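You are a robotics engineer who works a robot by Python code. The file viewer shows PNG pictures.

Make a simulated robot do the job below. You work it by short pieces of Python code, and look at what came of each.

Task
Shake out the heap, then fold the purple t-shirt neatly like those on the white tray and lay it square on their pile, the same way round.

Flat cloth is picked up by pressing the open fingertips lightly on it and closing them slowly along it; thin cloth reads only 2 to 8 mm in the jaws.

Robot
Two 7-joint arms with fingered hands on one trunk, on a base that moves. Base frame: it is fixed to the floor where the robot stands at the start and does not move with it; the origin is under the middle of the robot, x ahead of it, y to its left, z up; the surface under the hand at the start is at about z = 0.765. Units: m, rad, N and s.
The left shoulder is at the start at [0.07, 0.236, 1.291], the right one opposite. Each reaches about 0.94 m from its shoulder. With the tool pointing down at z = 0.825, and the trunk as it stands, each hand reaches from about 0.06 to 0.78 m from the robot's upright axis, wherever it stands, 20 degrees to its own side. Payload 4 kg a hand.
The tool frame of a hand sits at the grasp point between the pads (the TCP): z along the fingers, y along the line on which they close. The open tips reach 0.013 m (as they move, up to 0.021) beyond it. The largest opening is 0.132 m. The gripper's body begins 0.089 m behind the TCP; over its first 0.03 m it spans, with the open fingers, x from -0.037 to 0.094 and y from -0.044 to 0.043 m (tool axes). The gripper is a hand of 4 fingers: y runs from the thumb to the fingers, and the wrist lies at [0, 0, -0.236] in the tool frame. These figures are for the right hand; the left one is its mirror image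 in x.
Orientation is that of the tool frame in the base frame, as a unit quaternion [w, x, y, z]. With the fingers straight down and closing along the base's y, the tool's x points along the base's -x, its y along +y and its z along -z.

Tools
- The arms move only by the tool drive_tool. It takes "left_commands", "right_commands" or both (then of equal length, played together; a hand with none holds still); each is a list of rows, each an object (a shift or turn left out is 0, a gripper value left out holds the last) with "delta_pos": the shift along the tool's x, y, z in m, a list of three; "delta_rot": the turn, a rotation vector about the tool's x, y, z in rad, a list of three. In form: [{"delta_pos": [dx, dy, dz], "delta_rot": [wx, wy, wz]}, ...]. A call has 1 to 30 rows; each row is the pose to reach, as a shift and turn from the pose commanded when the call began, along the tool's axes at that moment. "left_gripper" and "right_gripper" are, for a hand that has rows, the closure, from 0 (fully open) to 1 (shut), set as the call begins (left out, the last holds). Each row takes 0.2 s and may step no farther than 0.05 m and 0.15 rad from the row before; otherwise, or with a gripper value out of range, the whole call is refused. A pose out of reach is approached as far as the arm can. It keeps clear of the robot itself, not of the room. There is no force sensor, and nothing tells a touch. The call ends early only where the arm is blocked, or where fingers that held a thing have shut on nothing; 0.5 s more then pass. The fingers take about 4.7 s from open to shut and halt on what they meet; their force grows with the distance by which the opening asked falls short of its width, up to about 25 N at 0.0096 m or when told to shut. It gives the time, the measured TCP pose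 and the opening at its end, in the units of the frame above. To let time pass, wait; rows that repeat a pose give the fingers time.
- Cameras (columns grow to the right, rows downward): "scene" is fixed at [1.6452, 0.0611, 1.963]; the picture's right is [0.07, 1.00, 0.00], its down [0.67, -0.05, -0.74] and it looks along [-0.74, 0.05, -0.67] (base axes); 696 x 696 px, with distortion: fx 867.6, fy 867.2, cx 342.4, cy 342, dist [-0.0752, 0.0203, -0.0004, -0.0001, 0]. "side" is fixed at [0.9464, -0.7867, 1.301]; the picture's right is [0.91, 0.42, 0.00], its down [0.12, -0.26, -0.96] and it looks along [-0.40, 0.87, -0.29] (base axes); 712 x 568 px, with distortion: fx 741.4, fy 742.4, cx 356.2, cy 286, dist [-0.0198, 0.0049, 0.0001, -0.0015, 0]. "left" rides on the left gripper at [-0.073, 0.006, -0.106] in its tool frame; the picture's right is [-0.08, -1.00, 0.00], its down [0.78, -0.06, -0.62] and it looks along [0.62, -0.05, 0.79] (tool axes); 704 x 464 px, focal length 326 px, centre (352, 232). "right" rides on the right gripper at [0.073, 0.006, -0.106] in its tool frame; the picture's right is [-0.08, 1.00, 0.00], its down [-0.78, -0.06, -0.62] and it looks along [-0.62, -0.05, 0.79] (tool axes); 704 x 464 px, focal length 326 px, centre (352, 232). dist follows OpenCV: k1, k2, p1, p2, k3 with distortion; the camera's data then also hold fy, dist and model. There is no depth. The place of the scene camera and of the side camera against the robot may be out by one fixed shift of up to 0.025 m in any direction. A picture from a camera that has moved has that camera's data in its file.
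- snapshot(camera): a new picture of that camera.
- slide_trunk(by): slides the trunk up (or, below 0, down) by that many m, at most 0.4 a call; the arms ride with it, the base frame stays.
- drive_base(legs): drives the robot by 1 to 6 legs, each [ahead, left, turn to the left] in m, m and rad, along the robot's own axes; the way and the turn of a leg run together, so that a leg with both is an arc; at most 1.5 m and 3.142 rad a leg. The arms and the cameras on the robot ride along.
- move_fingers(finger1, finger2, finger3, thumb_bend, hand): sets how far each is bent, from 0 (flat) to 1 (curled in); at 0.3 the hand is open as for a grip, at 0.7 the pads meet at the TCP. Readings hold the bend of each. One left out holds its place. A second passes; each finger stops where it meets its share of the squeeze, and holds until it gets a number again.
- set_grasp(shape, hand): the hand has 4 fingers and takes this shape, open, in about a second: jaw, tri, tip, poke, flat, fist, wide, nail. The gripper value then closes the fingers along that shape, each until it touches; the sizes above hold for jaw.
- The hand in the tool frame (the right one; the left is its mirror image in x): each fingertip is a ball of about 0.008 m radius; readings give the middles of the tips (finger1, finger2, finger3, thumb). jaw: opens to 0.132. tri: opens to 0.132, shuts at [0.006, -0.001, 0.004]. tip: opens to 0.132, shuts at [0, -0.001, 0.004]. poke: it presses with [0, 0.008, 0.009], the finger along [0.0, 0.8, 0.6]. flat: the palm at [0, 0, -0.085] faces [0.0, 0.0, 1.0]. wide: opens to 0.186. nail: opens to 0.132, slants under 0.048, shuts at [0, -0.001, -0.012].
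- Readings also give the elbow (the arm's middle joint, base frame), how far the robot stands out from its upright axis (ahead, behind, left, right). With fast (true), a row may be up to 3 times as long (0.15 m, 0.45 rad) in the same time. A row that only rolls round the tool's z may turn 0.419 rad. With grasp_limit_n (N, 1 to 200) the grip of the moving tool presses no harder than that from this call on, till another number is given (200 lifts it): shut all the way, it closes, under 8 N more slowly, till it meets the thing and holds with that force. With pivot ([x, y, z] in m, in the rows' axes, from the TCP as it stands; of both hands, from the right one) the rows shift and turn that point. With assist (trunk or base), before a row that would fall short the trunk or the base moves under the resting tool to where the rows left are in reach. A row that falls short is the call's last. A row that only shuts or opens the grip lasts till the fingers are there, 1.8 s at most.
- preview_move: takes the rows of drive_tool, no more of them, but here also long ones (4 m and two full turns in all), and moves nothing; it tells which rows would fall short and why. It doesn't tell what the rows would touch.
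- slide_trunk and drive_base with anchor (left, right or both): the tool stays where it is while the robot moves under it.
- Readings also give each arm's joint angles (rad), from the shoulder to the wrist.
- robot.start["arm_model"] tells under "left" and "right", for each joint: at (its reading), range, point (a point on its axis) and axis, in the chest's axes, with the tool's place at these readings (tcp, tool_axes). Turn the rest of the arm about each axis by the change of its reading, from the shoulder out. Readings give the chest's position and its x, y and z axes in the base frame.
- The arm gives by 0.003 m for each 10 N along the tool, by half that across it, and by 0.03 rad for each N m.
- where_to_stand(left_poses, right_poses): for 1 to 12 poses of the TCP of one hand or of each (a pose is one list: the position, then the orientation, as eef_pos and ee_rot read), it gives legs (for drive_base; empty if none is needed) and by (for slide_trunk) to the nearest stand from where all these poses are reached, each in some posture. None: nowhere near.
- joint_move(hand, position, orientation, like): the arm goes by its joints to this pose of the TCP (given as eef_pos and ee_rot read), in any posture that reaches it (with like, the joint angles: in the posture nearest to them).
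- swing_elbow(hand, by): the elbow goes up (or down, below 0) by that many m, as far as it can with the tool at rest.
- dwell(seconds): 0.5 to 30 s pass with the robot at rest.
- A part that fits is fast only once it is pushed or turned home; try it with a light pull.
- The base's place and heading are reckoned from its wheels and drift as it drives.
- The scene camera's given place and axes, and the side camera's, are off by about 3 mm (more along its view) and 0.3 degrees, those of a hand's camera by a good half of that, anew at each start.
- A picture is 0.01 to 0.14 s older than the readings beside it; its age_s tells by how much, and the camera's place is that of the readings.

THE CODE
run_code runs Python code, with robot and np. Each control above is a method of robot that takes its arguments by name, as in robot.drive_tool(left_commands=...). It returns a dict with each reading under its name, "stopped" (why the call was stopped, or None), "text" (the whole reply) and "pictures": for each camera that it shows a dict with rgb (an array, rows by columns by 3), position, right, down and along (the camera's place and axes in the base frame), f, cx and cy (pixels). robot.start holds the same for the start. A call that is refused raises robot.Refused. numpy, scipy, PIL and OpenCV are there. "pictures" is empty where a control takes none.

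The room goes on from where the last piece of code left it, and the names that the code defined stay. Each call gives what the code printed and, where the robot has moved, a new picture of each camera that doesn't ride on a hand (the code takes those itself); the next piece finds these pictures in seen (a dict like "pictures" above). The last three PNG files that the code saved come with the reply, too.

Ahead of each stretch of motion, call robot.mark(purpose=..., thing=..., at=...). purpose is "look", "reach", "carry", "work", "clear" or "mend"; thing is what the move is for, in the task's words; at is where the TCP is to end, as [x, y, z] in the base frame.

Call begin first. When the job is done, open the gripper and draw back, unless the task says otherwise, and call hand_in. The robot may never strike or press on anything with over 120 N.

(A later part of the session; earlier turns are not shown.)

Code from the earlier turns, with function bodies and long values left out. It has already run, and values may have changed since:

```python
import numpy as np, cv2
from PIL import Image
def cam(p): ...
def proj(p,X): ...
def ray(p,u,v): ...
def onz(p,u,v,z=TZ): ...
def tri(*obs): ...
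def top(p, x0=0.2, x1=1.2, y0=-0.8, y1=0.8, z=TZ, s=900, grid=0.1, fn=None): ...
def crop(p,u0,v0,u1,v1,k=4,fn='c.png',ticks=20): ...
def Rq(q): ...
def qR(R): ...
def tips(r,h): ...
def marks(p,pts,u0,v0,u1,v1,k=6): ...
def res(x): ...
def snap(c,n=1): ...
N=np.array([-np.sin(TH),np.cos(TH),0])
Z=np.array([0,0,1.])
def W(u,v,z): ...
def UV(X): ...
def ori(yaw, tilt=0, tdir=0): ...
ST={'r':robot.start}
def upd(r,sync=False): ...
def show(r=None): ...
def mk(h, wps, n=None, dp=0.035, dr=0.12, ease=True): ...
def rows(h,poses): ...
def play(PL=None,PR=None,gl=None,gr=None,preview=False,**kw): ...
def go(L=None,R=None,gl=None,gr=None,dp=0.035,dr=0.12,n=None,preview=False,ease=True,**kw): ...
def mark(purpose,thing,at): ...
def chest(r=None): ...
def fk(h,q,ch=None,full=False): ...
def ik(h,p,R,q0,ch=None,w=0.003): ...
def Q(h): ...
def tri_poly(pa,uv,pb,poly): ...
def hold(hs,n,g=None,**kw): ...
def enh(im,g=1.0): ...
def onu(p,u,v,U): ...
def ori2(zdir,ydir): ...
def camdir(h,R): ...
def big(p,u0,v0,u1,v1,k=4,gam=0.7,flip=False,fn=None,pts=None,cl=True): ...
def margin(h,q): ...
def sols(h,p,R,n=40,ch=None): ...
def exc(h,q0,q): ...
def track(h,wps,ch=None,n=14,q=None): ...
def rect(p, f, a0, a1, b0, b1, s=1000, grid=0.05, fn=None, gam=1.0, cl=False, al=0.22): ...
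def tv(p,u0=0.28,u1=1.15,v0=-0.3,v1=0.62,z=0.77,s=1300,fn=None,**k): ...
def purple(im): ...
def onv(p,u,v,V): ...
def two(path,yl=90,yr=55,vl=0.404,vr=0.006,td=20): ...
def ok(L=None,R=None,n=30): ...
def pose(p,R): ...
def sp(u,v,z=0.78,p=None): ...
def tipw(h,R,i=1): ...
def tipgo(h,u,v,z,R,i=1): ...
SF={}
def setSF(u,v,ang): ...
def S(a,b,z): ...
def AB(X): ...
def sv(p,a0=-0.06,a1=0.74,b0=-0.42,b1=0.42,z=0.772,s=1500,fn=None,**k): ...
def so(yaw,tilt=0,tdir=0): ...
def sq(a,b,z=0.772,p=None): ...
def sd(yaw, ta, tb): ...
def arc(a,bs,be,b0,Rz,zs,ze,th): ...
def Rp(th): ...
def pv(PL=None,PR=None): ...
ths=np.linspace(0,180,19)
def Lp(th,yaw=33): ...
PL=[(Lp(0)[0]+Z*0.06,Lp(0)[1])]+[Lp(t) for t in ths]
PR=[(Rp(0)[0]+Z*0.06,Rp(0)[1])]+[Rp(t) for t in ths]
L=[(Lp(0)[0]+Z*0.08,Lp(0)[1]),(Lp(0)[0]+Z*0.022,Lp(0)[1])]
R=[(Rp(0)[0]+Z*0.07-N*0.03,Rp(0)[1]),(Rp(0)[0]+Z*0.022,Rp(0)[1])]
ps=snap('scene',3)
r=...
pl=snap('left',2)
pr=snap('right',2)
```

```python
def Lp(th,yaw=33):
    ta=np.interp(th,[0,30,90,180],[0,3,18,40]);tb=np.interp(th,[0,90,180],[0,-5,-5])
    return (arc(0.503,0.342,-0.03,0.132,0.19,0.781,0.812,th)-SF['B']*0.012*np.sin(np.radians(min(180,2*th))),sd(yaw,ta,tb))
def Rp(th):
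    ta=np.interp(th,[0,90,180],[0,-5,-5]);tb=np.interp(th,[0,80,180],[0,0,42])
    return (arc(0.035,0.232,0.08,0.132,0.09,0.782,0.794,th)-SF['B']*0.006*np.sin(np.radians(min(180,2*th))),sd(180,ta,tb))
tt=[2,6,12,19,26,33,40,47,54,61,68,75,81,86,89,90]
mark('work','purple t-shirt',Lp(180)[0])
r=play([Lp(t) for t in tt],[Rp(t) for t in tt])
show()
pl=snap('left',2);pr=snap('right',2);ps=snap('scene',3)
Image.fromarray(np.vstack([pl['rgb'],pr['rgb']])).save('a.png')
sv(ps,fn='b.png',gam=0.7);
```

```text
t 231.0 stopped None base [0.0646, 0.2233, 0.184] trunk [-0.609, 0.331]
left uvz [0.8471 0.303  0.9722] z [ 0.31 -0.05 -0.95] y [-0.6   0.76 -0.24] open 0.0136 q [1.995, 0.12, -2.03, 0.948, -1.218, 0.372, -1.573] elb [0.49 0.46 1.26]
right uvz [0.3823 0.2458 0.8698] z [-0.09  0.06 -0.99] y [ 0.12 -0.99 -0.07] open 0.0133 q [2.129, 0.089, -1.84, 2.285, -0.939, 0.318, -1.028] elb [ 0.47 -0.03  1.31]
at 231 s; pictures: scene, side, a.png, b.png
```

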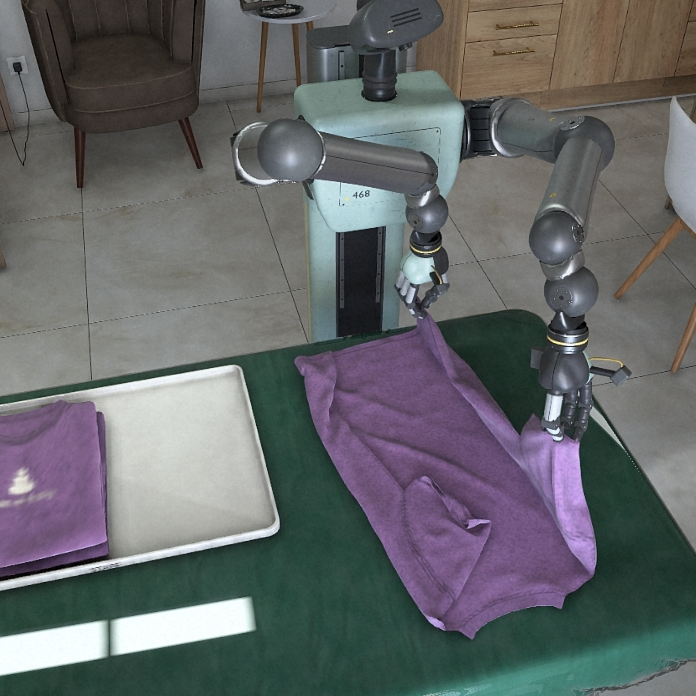

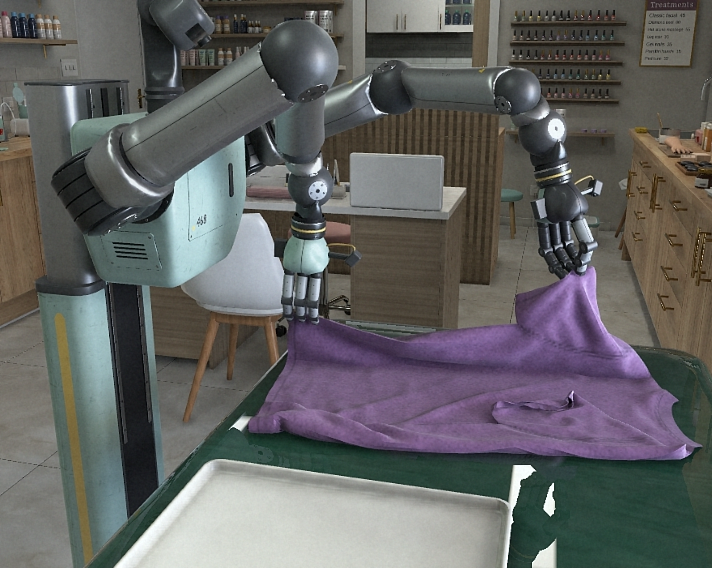

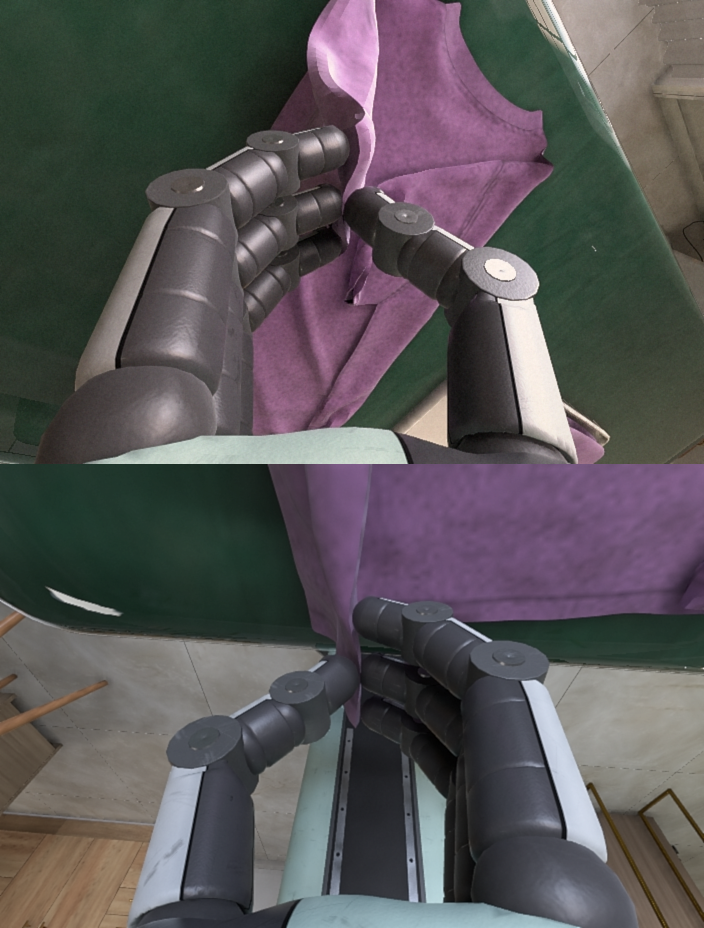

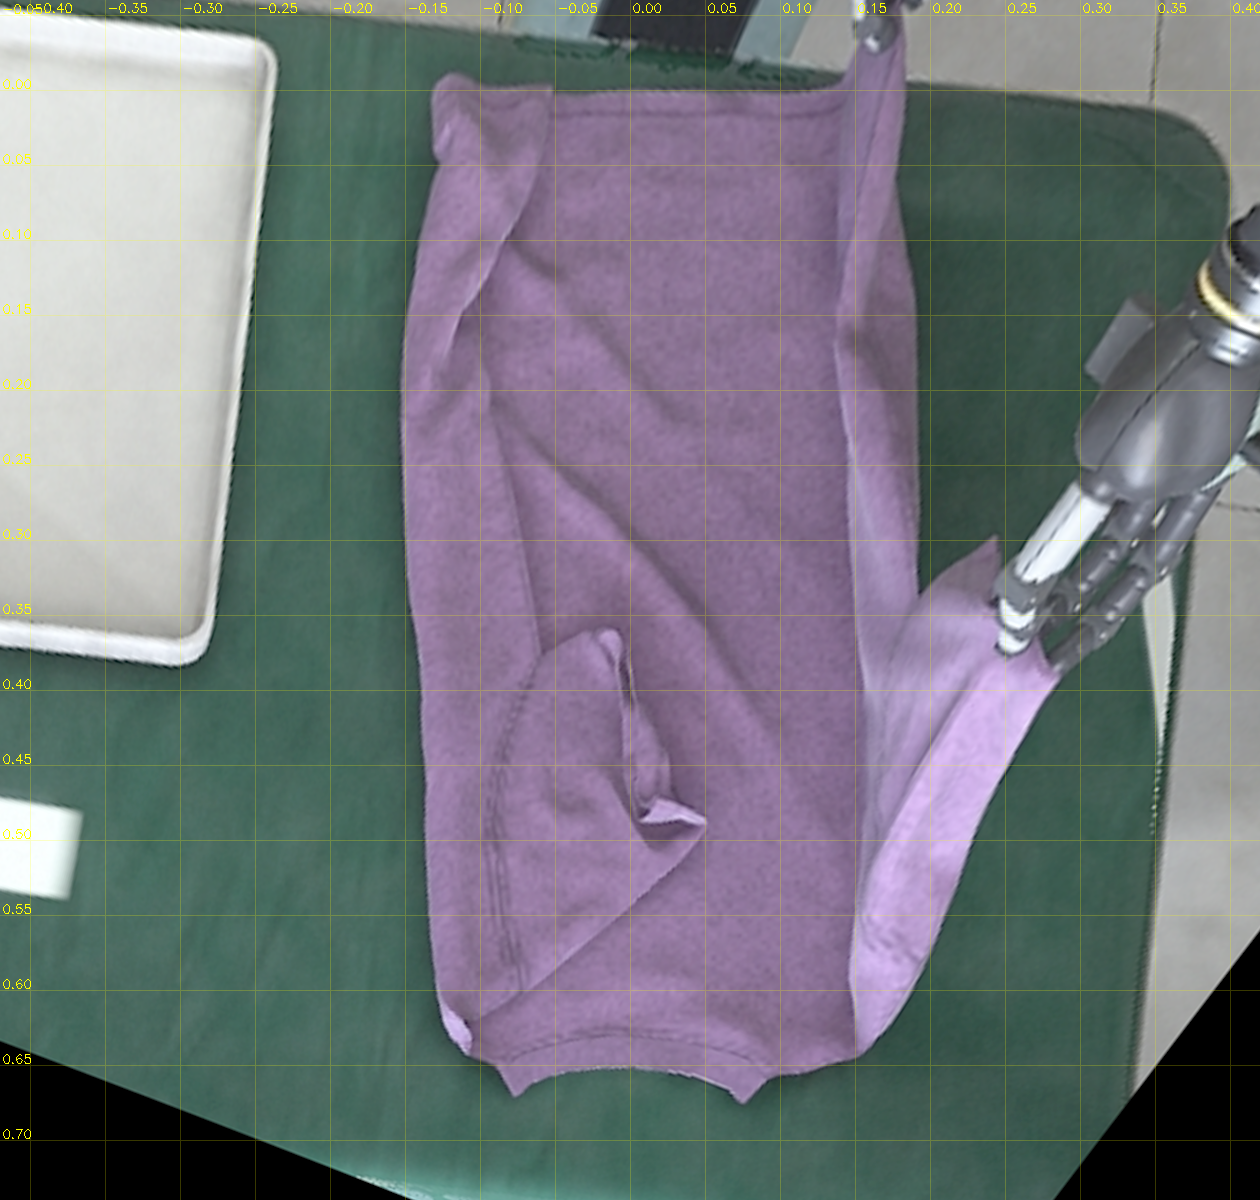

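```python
def ex(th): return np.interp(th,[90,104,120,145],[0,1,0.7,0])
def Lp2(th):
    p,R=Lp(th);return (p+Z*0.02*ex(th)+SF['A']*0.006*min(1,(th-90)/20),R)
def Rp2(th):
    p,R=Rp(th);return (p+Z*0.014*ex(th)-SF['A']*0.004*min(1,(th-90)/20),R)
tt=[92,96,101,107,113,119,125,131,137,142,146,149,150]
pv([Lp2(t) for t in tt+[165,180]],[Rp2(t) for t in tt+[165,180]])
r=play([Lp2(t) for t in tt],[Rp2(t) for t in tt])
show()
pl=snap('left',2);pr=snap('right',2);ps=snap('scene',3)
Image.fromarray(np.vstack([pl['rgb'],pr['rgb']])).save('a.png')
sv(ps,fn='b.png',gam=0.7);
```

```text
every row is in reach
left fingertips at the last pose, as now bent (base frame): [[0.843, 0.317, 0.817], [0.832, 0.3, 0.806], [0.821, 0.284, 0.793], [0.84, 0.288, 0.815]]
right fingertips at the last pose, as now bent (base frame): [[0.368, 0.26, 0.779], [0.347, 0.252, 0.782], [0.325, 0.246, 0.782], [0.345, 0.262, 0.795]]
t 234.9 stopped None base [0.0646, 0.2234, 0.184] trunk [-0.609, 0.331]
left uvz [0.8708 0.1647 0.8977] z [ 0.54 -0.01 -0.84] y [-0.54  0.76 -0.36] open 0.0136 q [1.84, -0.14, -2.047, 0.902, -1.035, 0.017, -1.323] elb [0.5  0.37 1.21]
right uvz [0.3844 0.2013 0.8334] z [-0.13  0.47 -0.87] y [ 0.09 -0.87 -0.49] open 0.0133 q [1.885, 0.632, -2.023, 2.505, -0.7, -0.037, -1.477] elb [ 0.46 -0.21  1.21]
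at 235 s; pictures: scene, side, a.png, b.png
```

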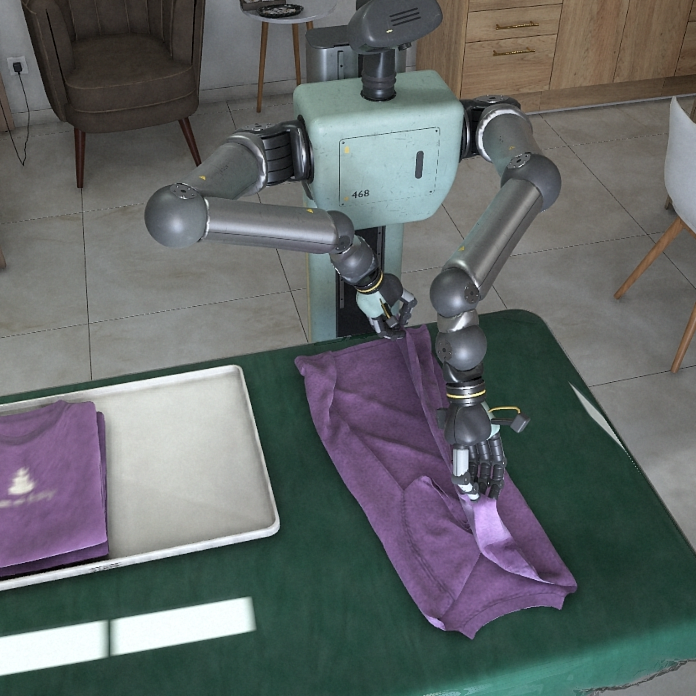

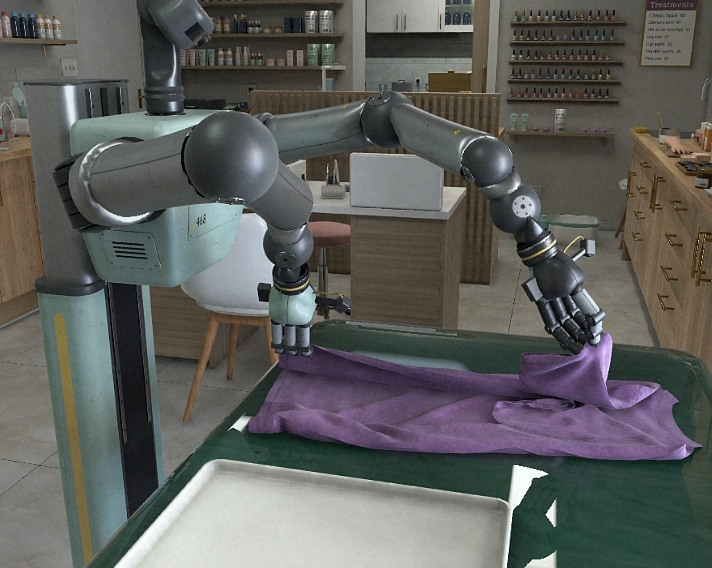

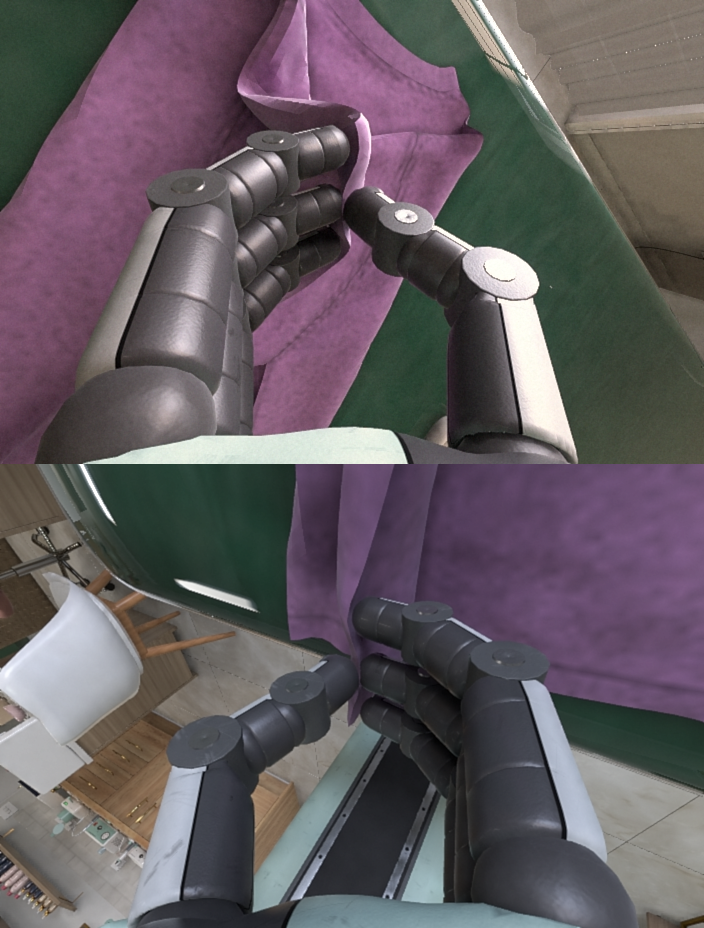

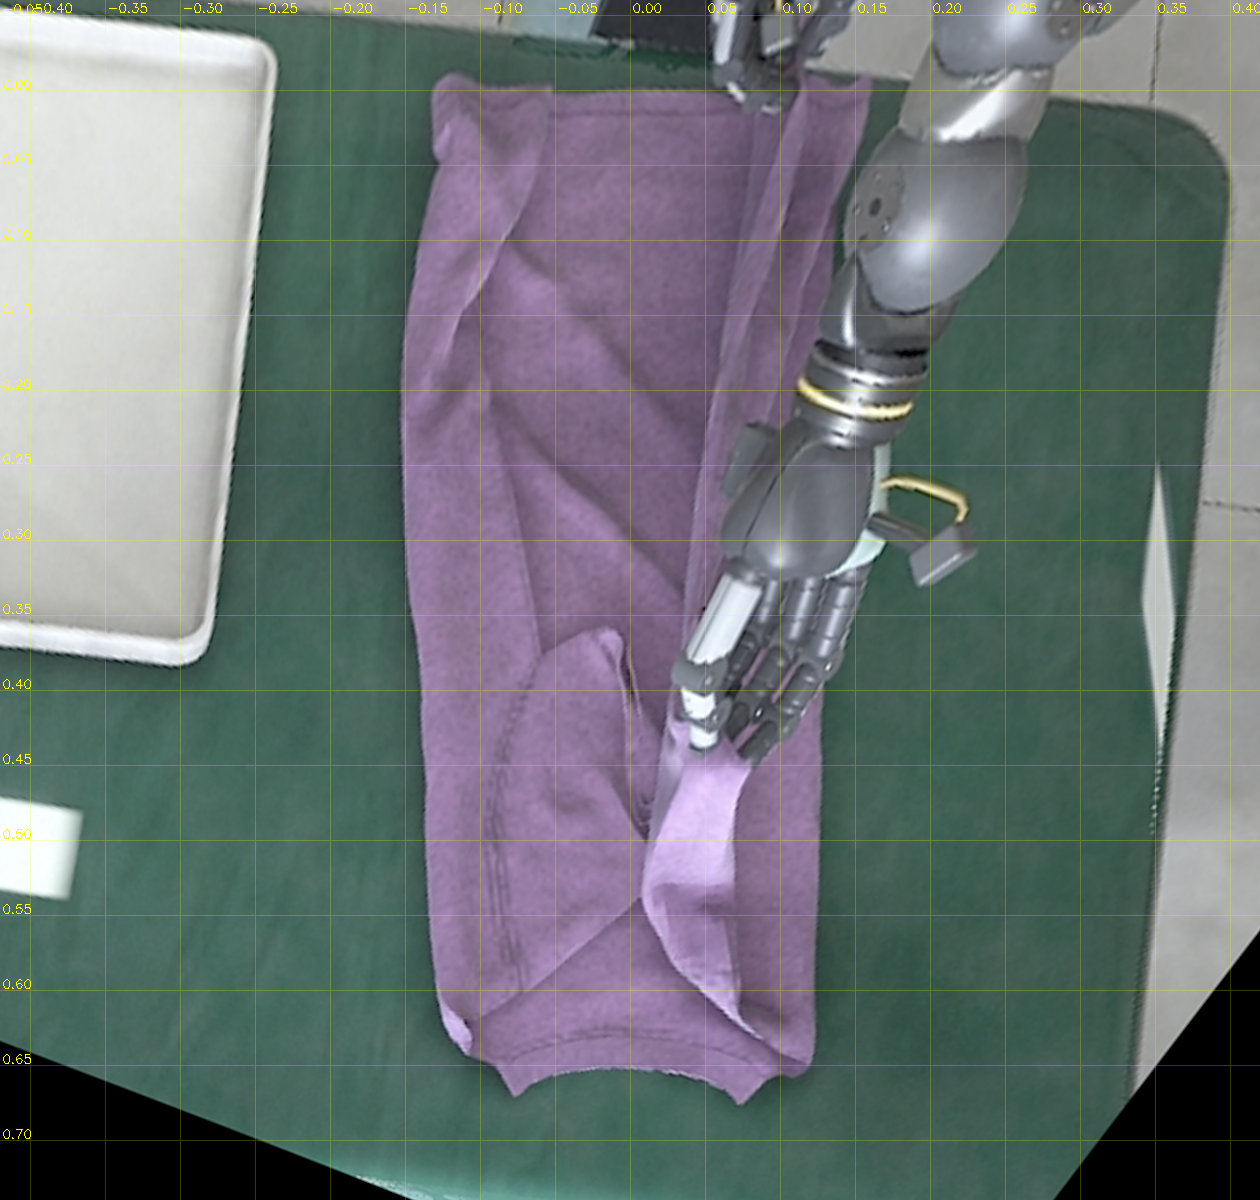

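```python
L=[(S(0.509,0.045,0.945),sd(33,27,-5)),(S(0.509,0.10,0.988),sd(33,20,-5)),(S(0.511,0.158,0.972),sd(33,18,-5))]
R=[(S(0.031,0.10,0.85),sd(180,-5,20)),(S(0.031,0.125,0.868),sd(180,-5,10)),(S(0.029,0.14,0.868),sd(180,-5,5))]
if ok(L,R):
    mark('mend','purple t-shirt',L[-1][0])
    r=go(L,R,dp=0.022)
show()
pl=snap('left',2);pr=snap('right',2);ps=snap('scene',3)
Image.fromarray(np.vstack([pl['rgb'],pr['rgb']])).save('a.png')
sv(ps,fn='b.png',gam=0.7);
```

```text
t 238.6 stopped None base [0.0646, 0.2233, 0.184] trunk [-0.609, 0.331]
left uvz [0.8519 0.3299 0.9731] z [ 0.31 -0.04 -0.95] y [-0.6   0.76 -0.23] open 0.0136 q [1.995, 0.166, -2.033, 0.949, -1.222, 0.368, -1.616] elb [0.49 0.48 1.26]
right uvz [0.3759 0.2534 0.8664] z [-0.09  0.08 -0.99] y [ 0.11 -0.99 -0.09] open 0.0133 q [2.105, 0.08, -1.827, 2.29, -0.937, 0.29, -1.011] elb [ 0.48 -0.02  1.3 ]
at 239 s; pictures: scene, side, a.png, b.png
```

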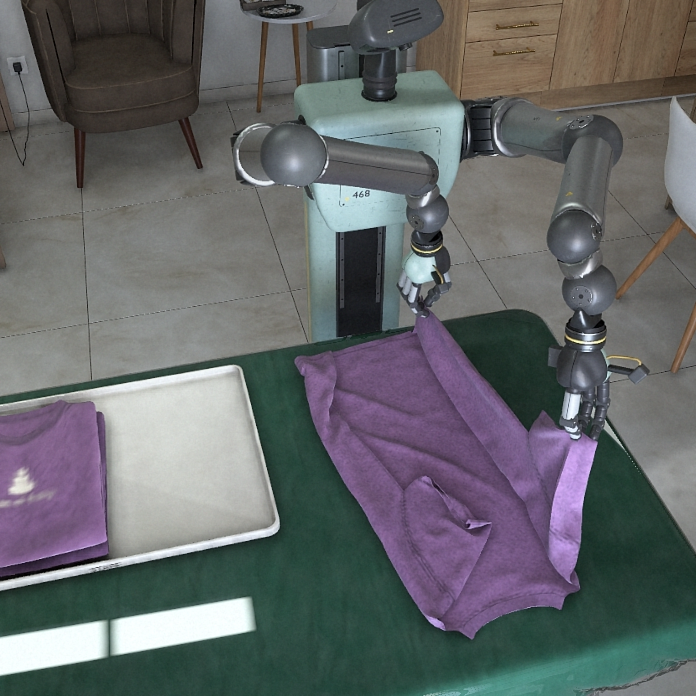

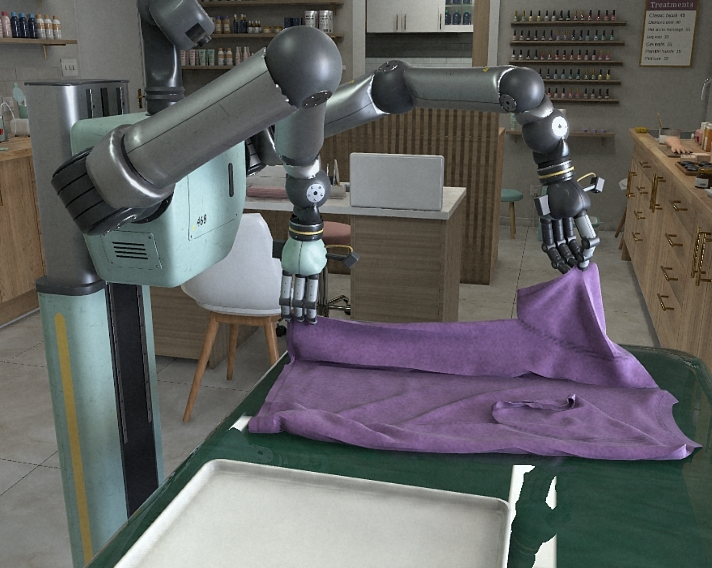

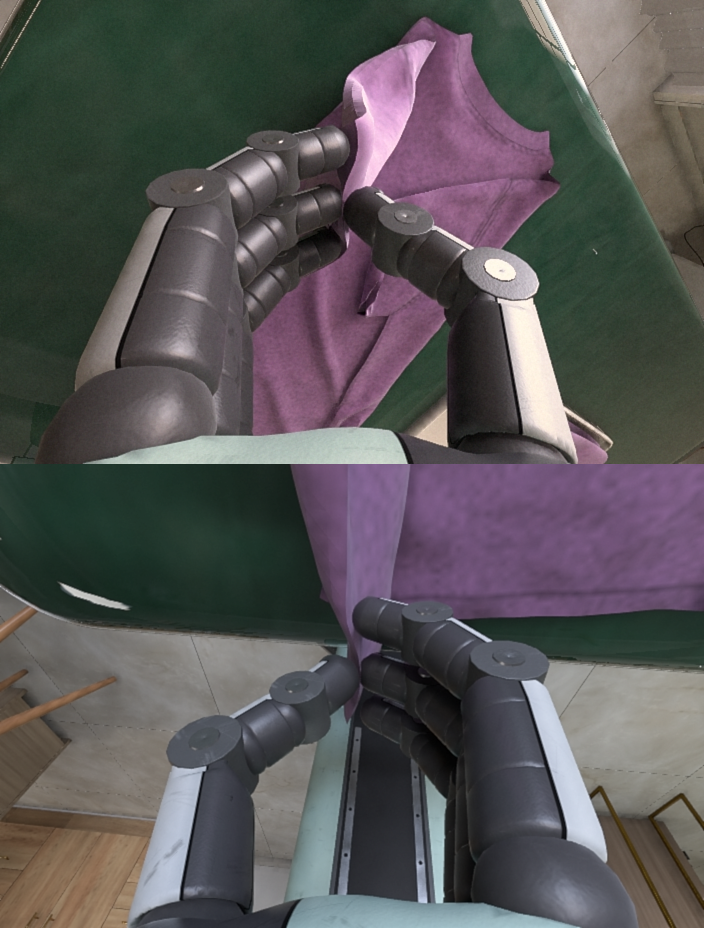

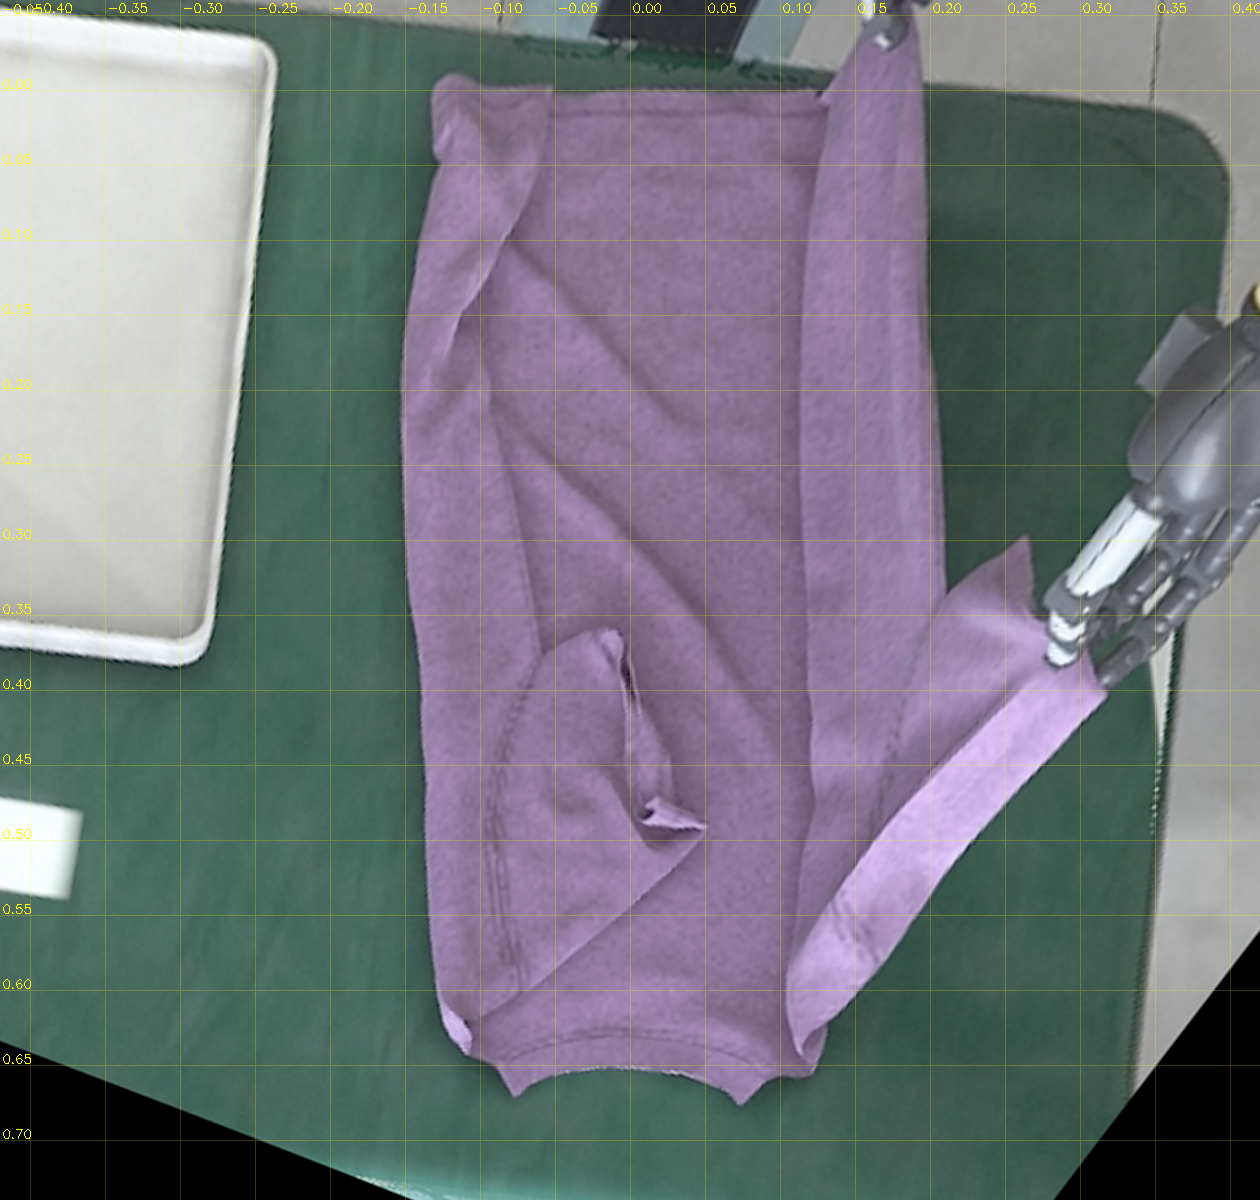

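```python
L=[(S(0.511,0.195,0.972),sd(33,16,-5)),(S(0.511,0.222,0.952),sd(33,15,-5))]
R=[(S(0.029,0.153,0.868),sd(180,-5,3)),(S(0.029,0.163,0.862),sd(180,-5,0))]
if ok(L,R):
    r=go(L,R,dp=0.02)
show()
pl=snap('left',2);pr=snap('right',2);ps=snap('scene',3)
Image.fromarray(np.vstack([pl['rgb'],pr['rgb']])).save('a.png')
sv(ps,fn='b.png',gam=0.7);
```

```text
t 241.0 stopped None base [0.0646, 0.2233, 0.184] trunk [-0.609, 0.331]
left uvz [0.8444 0.3929 0.9526] z [ 0.27 -0.05 -0.96] y [-0.62  0.76 -0.21] open 0.0136 q [1.981, 0.284, -2.059, 0.993, -1.222, 0.389, -1.696] elb [0.49 0.52 1.25]
right uvz [0.373  0.2766 0.8596] z [-0.08 -0.01 -1.  ] y [ 0.12 -0.99 -0.  ] open 0.0133 q [2.114, -0.07, -1.817, 2.175, -0.983, 0.354, -0.983] elb [0.47 0.03 1.3 ]
at 241 s; pictures: scene, side, a.png, b.png
```

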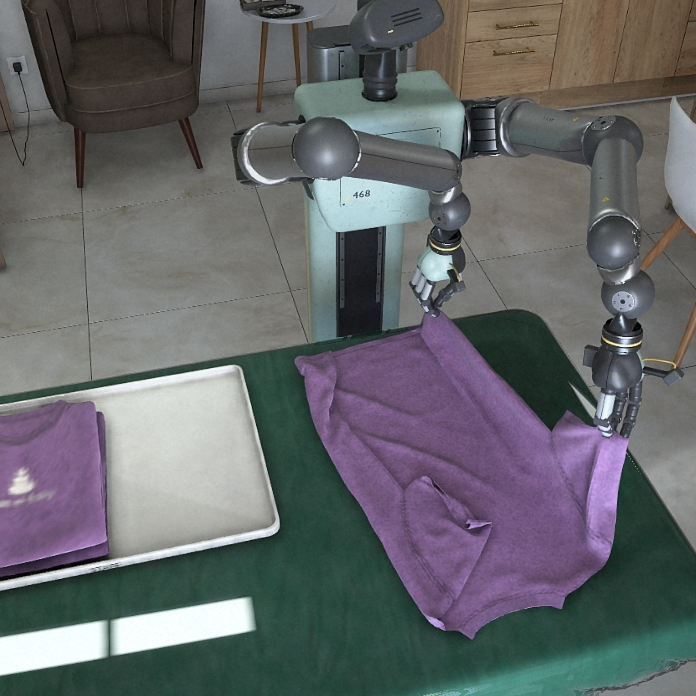

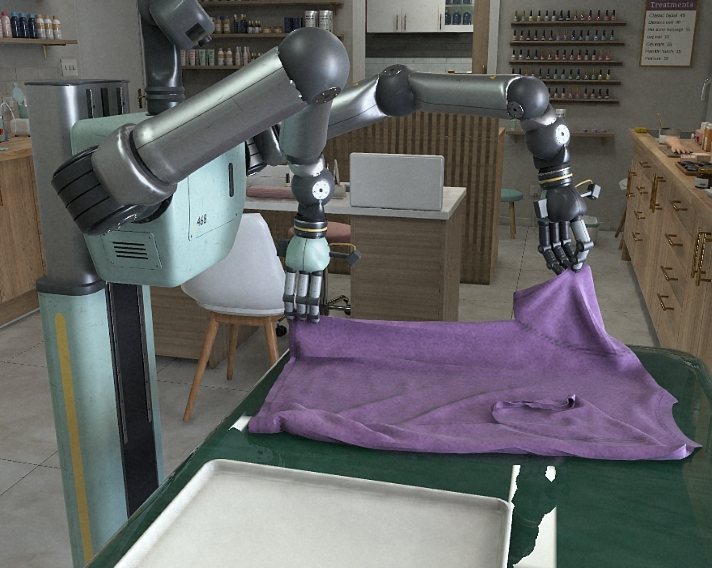

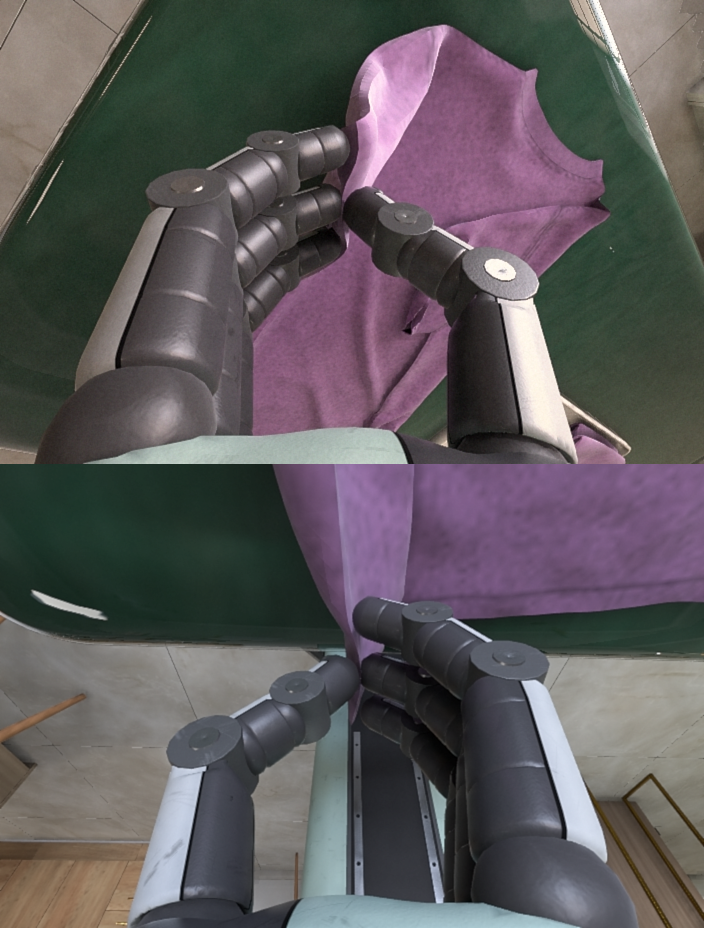

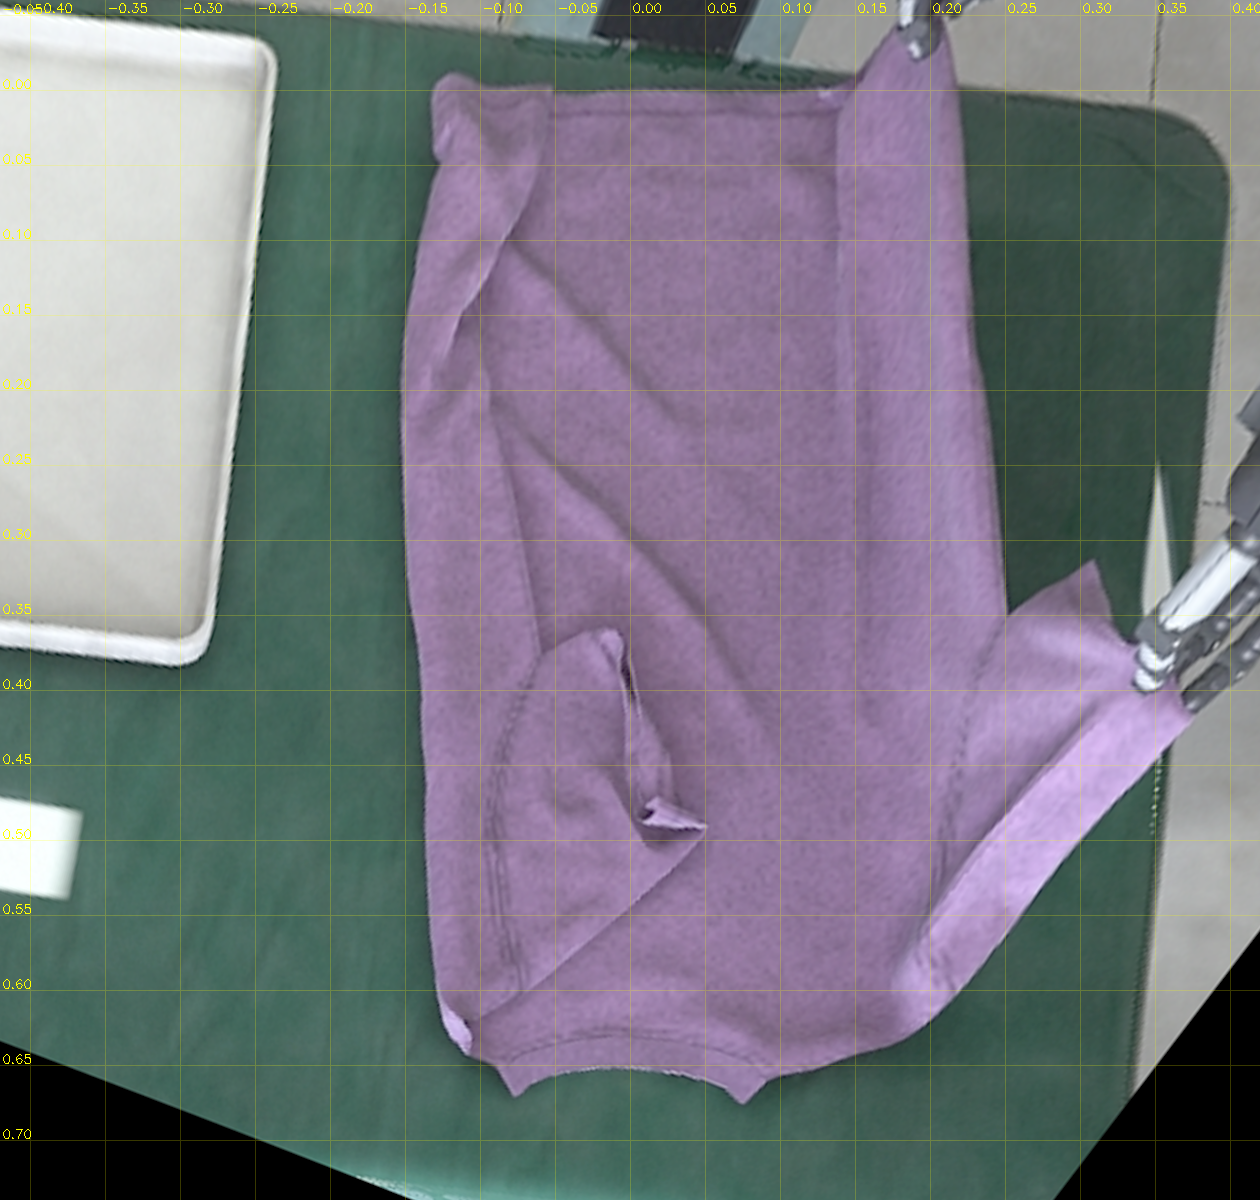

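```python
L=[(S(0.511,0.14,0.955),sd(33,20,-5)),(S(0.511,0.06,0.898),sd(33,28,-5)),(S(0.511,-0.02,0.828),sd(33,36,-3))]
R=[(S(0.029,0.128,0.858),sd(180,-5,8)),(S(0.029,0.096,0.833),sd(180,-5,24)),(S(0.030,0.074,0.803),sd(180,-5,38))]
if ok(L,R):
    mark('work','purple t-shirt',L[-1][0])
    r=go(L,R,dp=0.02)
show()
pl=snap('left',2);pr=snap('right',2);ps=snap('scene',3)
Image.fromarray(np.vstack([pl['rgb'],pr['rgb']])).save('a.png')
sv(ps,fn='b.png',gam=0.7);
```

```text
t 245.8 stopped None base [0.0646, 0.2233, 0.184] trunk [-0.609, 0.331]
left uvz [0.8748 0.1535 0.8293] z [ 0.59  0.03 -0.81] y [-0.53  0.77 -0.36] open 0.0136 q [1.702, -0.202, -2.084, 0.826, -0.976, -0.122, -1.328] elb [0.51 0.35 1.16]
right uvz [0.3853 0.188  0.8012] z [-0.14  0.6  -0.79] y [ 0.07 -0.79 -0.61] open 0.0133 q [1.731, 0.824, -2.126, 2.478, -0.559, -0.082, -1.799] elb [ 0.43 -0.26  1.15]
at 246 s; pictures: scene, side, a.png, b.png
```

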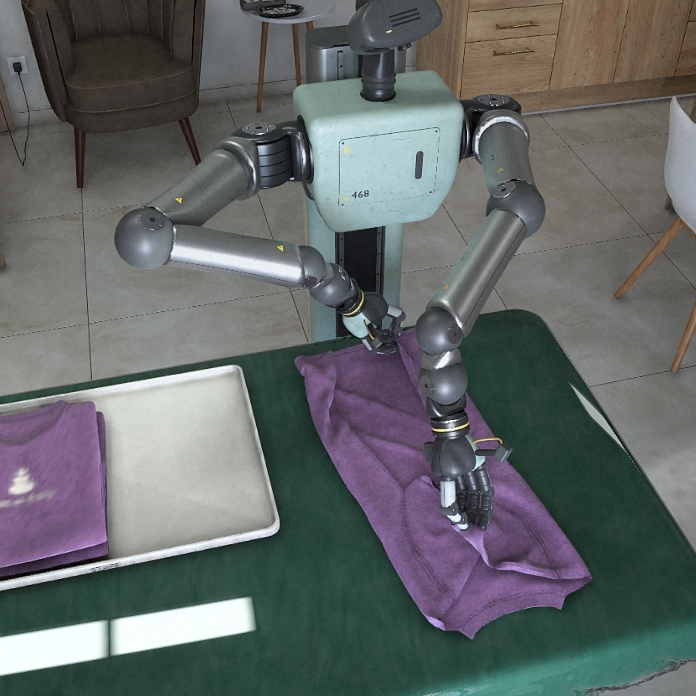

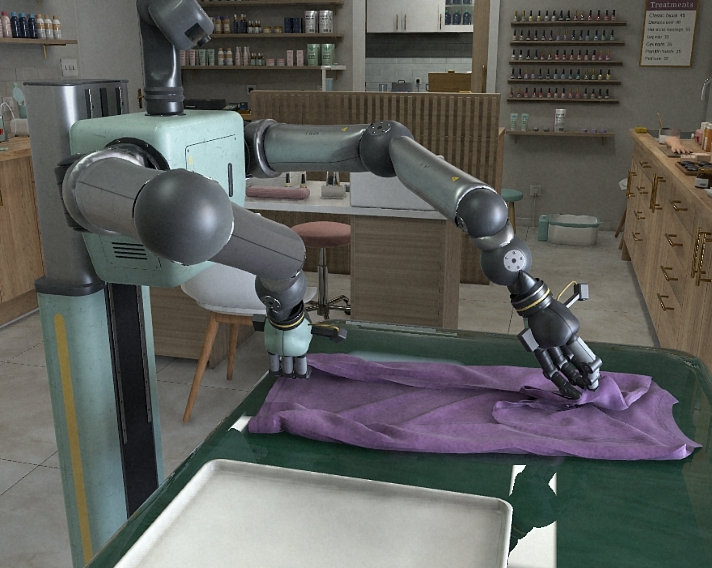

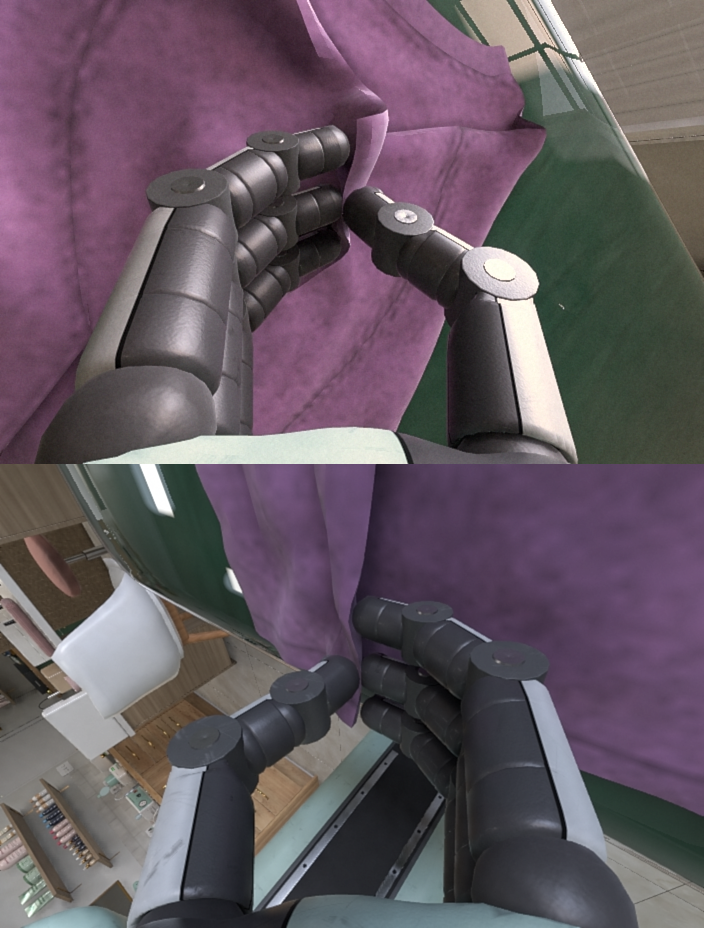

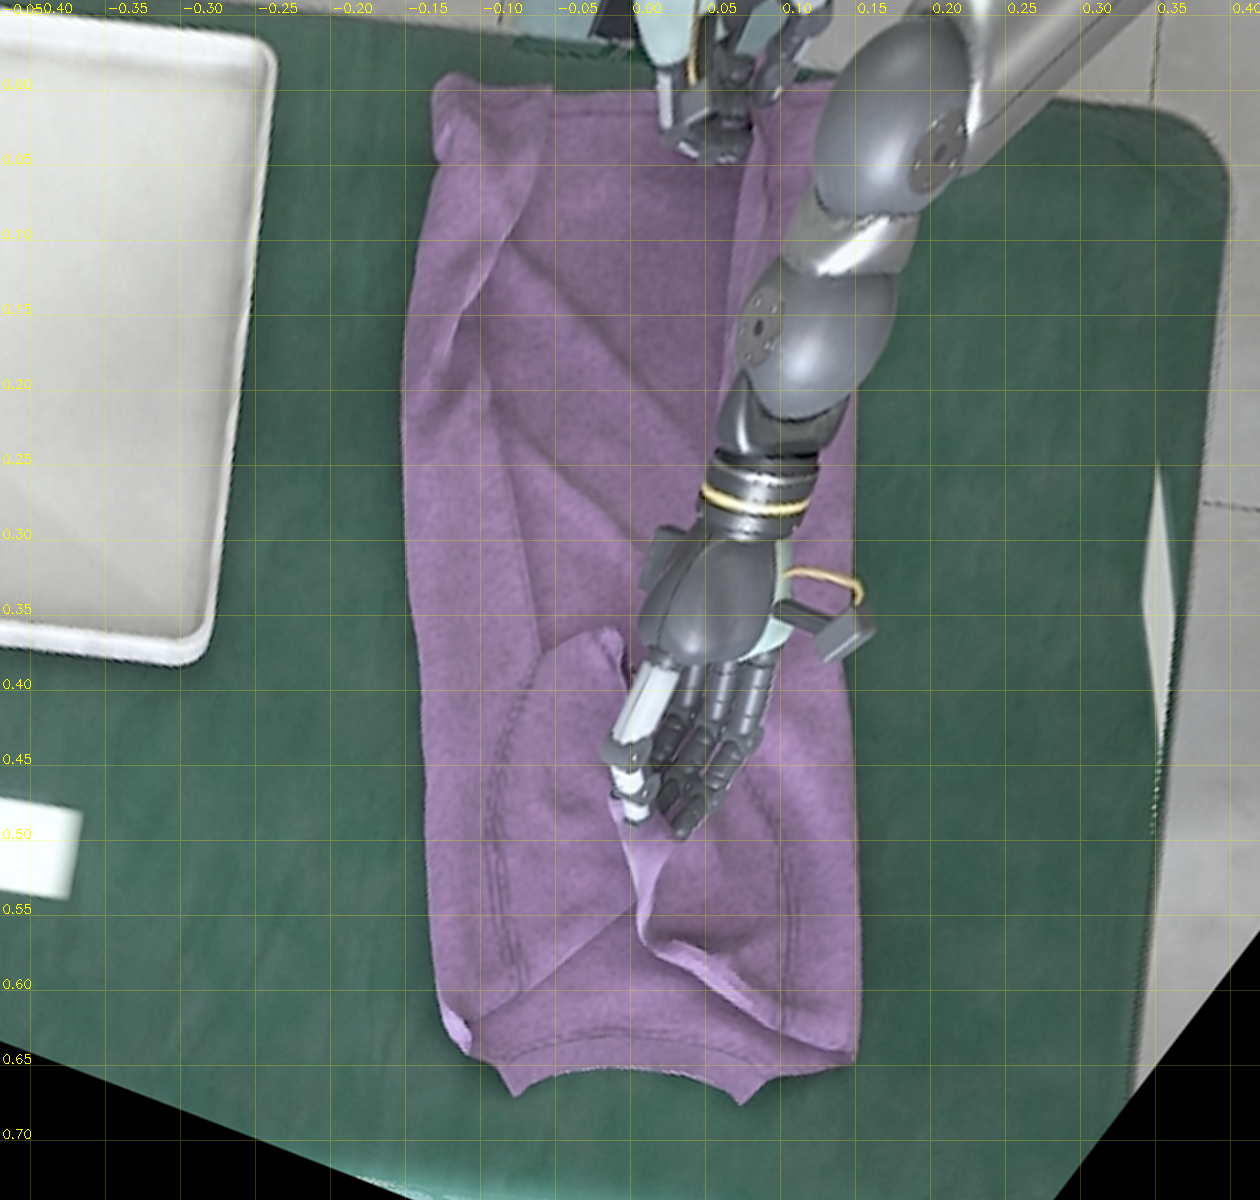

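```python
sv(pr,-0.03,0.15,0.0,0.2,z=0.777,s=4000,fn='a.png',gam=0.7)
big(snap('side',4),440,340,680,440,5,0.7,fn='b.png')
for ta,tb in [(40,5),(45,10),(50,15),(55,25),(50,25)]:
    print(ta,tb,ok(L=[(S(0.507,-0.043,0.812),sd(33,ta,tb)),(S(0.5,-0.09,0.812),sd(33,ta,tb))]))
```

```text
40 5 True
45 10 True
50 15 True
left hand would fall short: row 27, 28, 29, 30 (row 27: the arm would meet the robot's body; short by 0.008 m and 0.0 rad; the last pose is in reach with the trunk moved 
55 25 False
left hand would fall short: row 25, 26, 27, 28, 29, 30 (row 25: joint 2 at its end (1 is at the shoulder); short by 0.009 m and 0.0 rad; no clear posture reaches the last
50 25 False
at 250 s; pictures: scene, side, a.png, b.png
```

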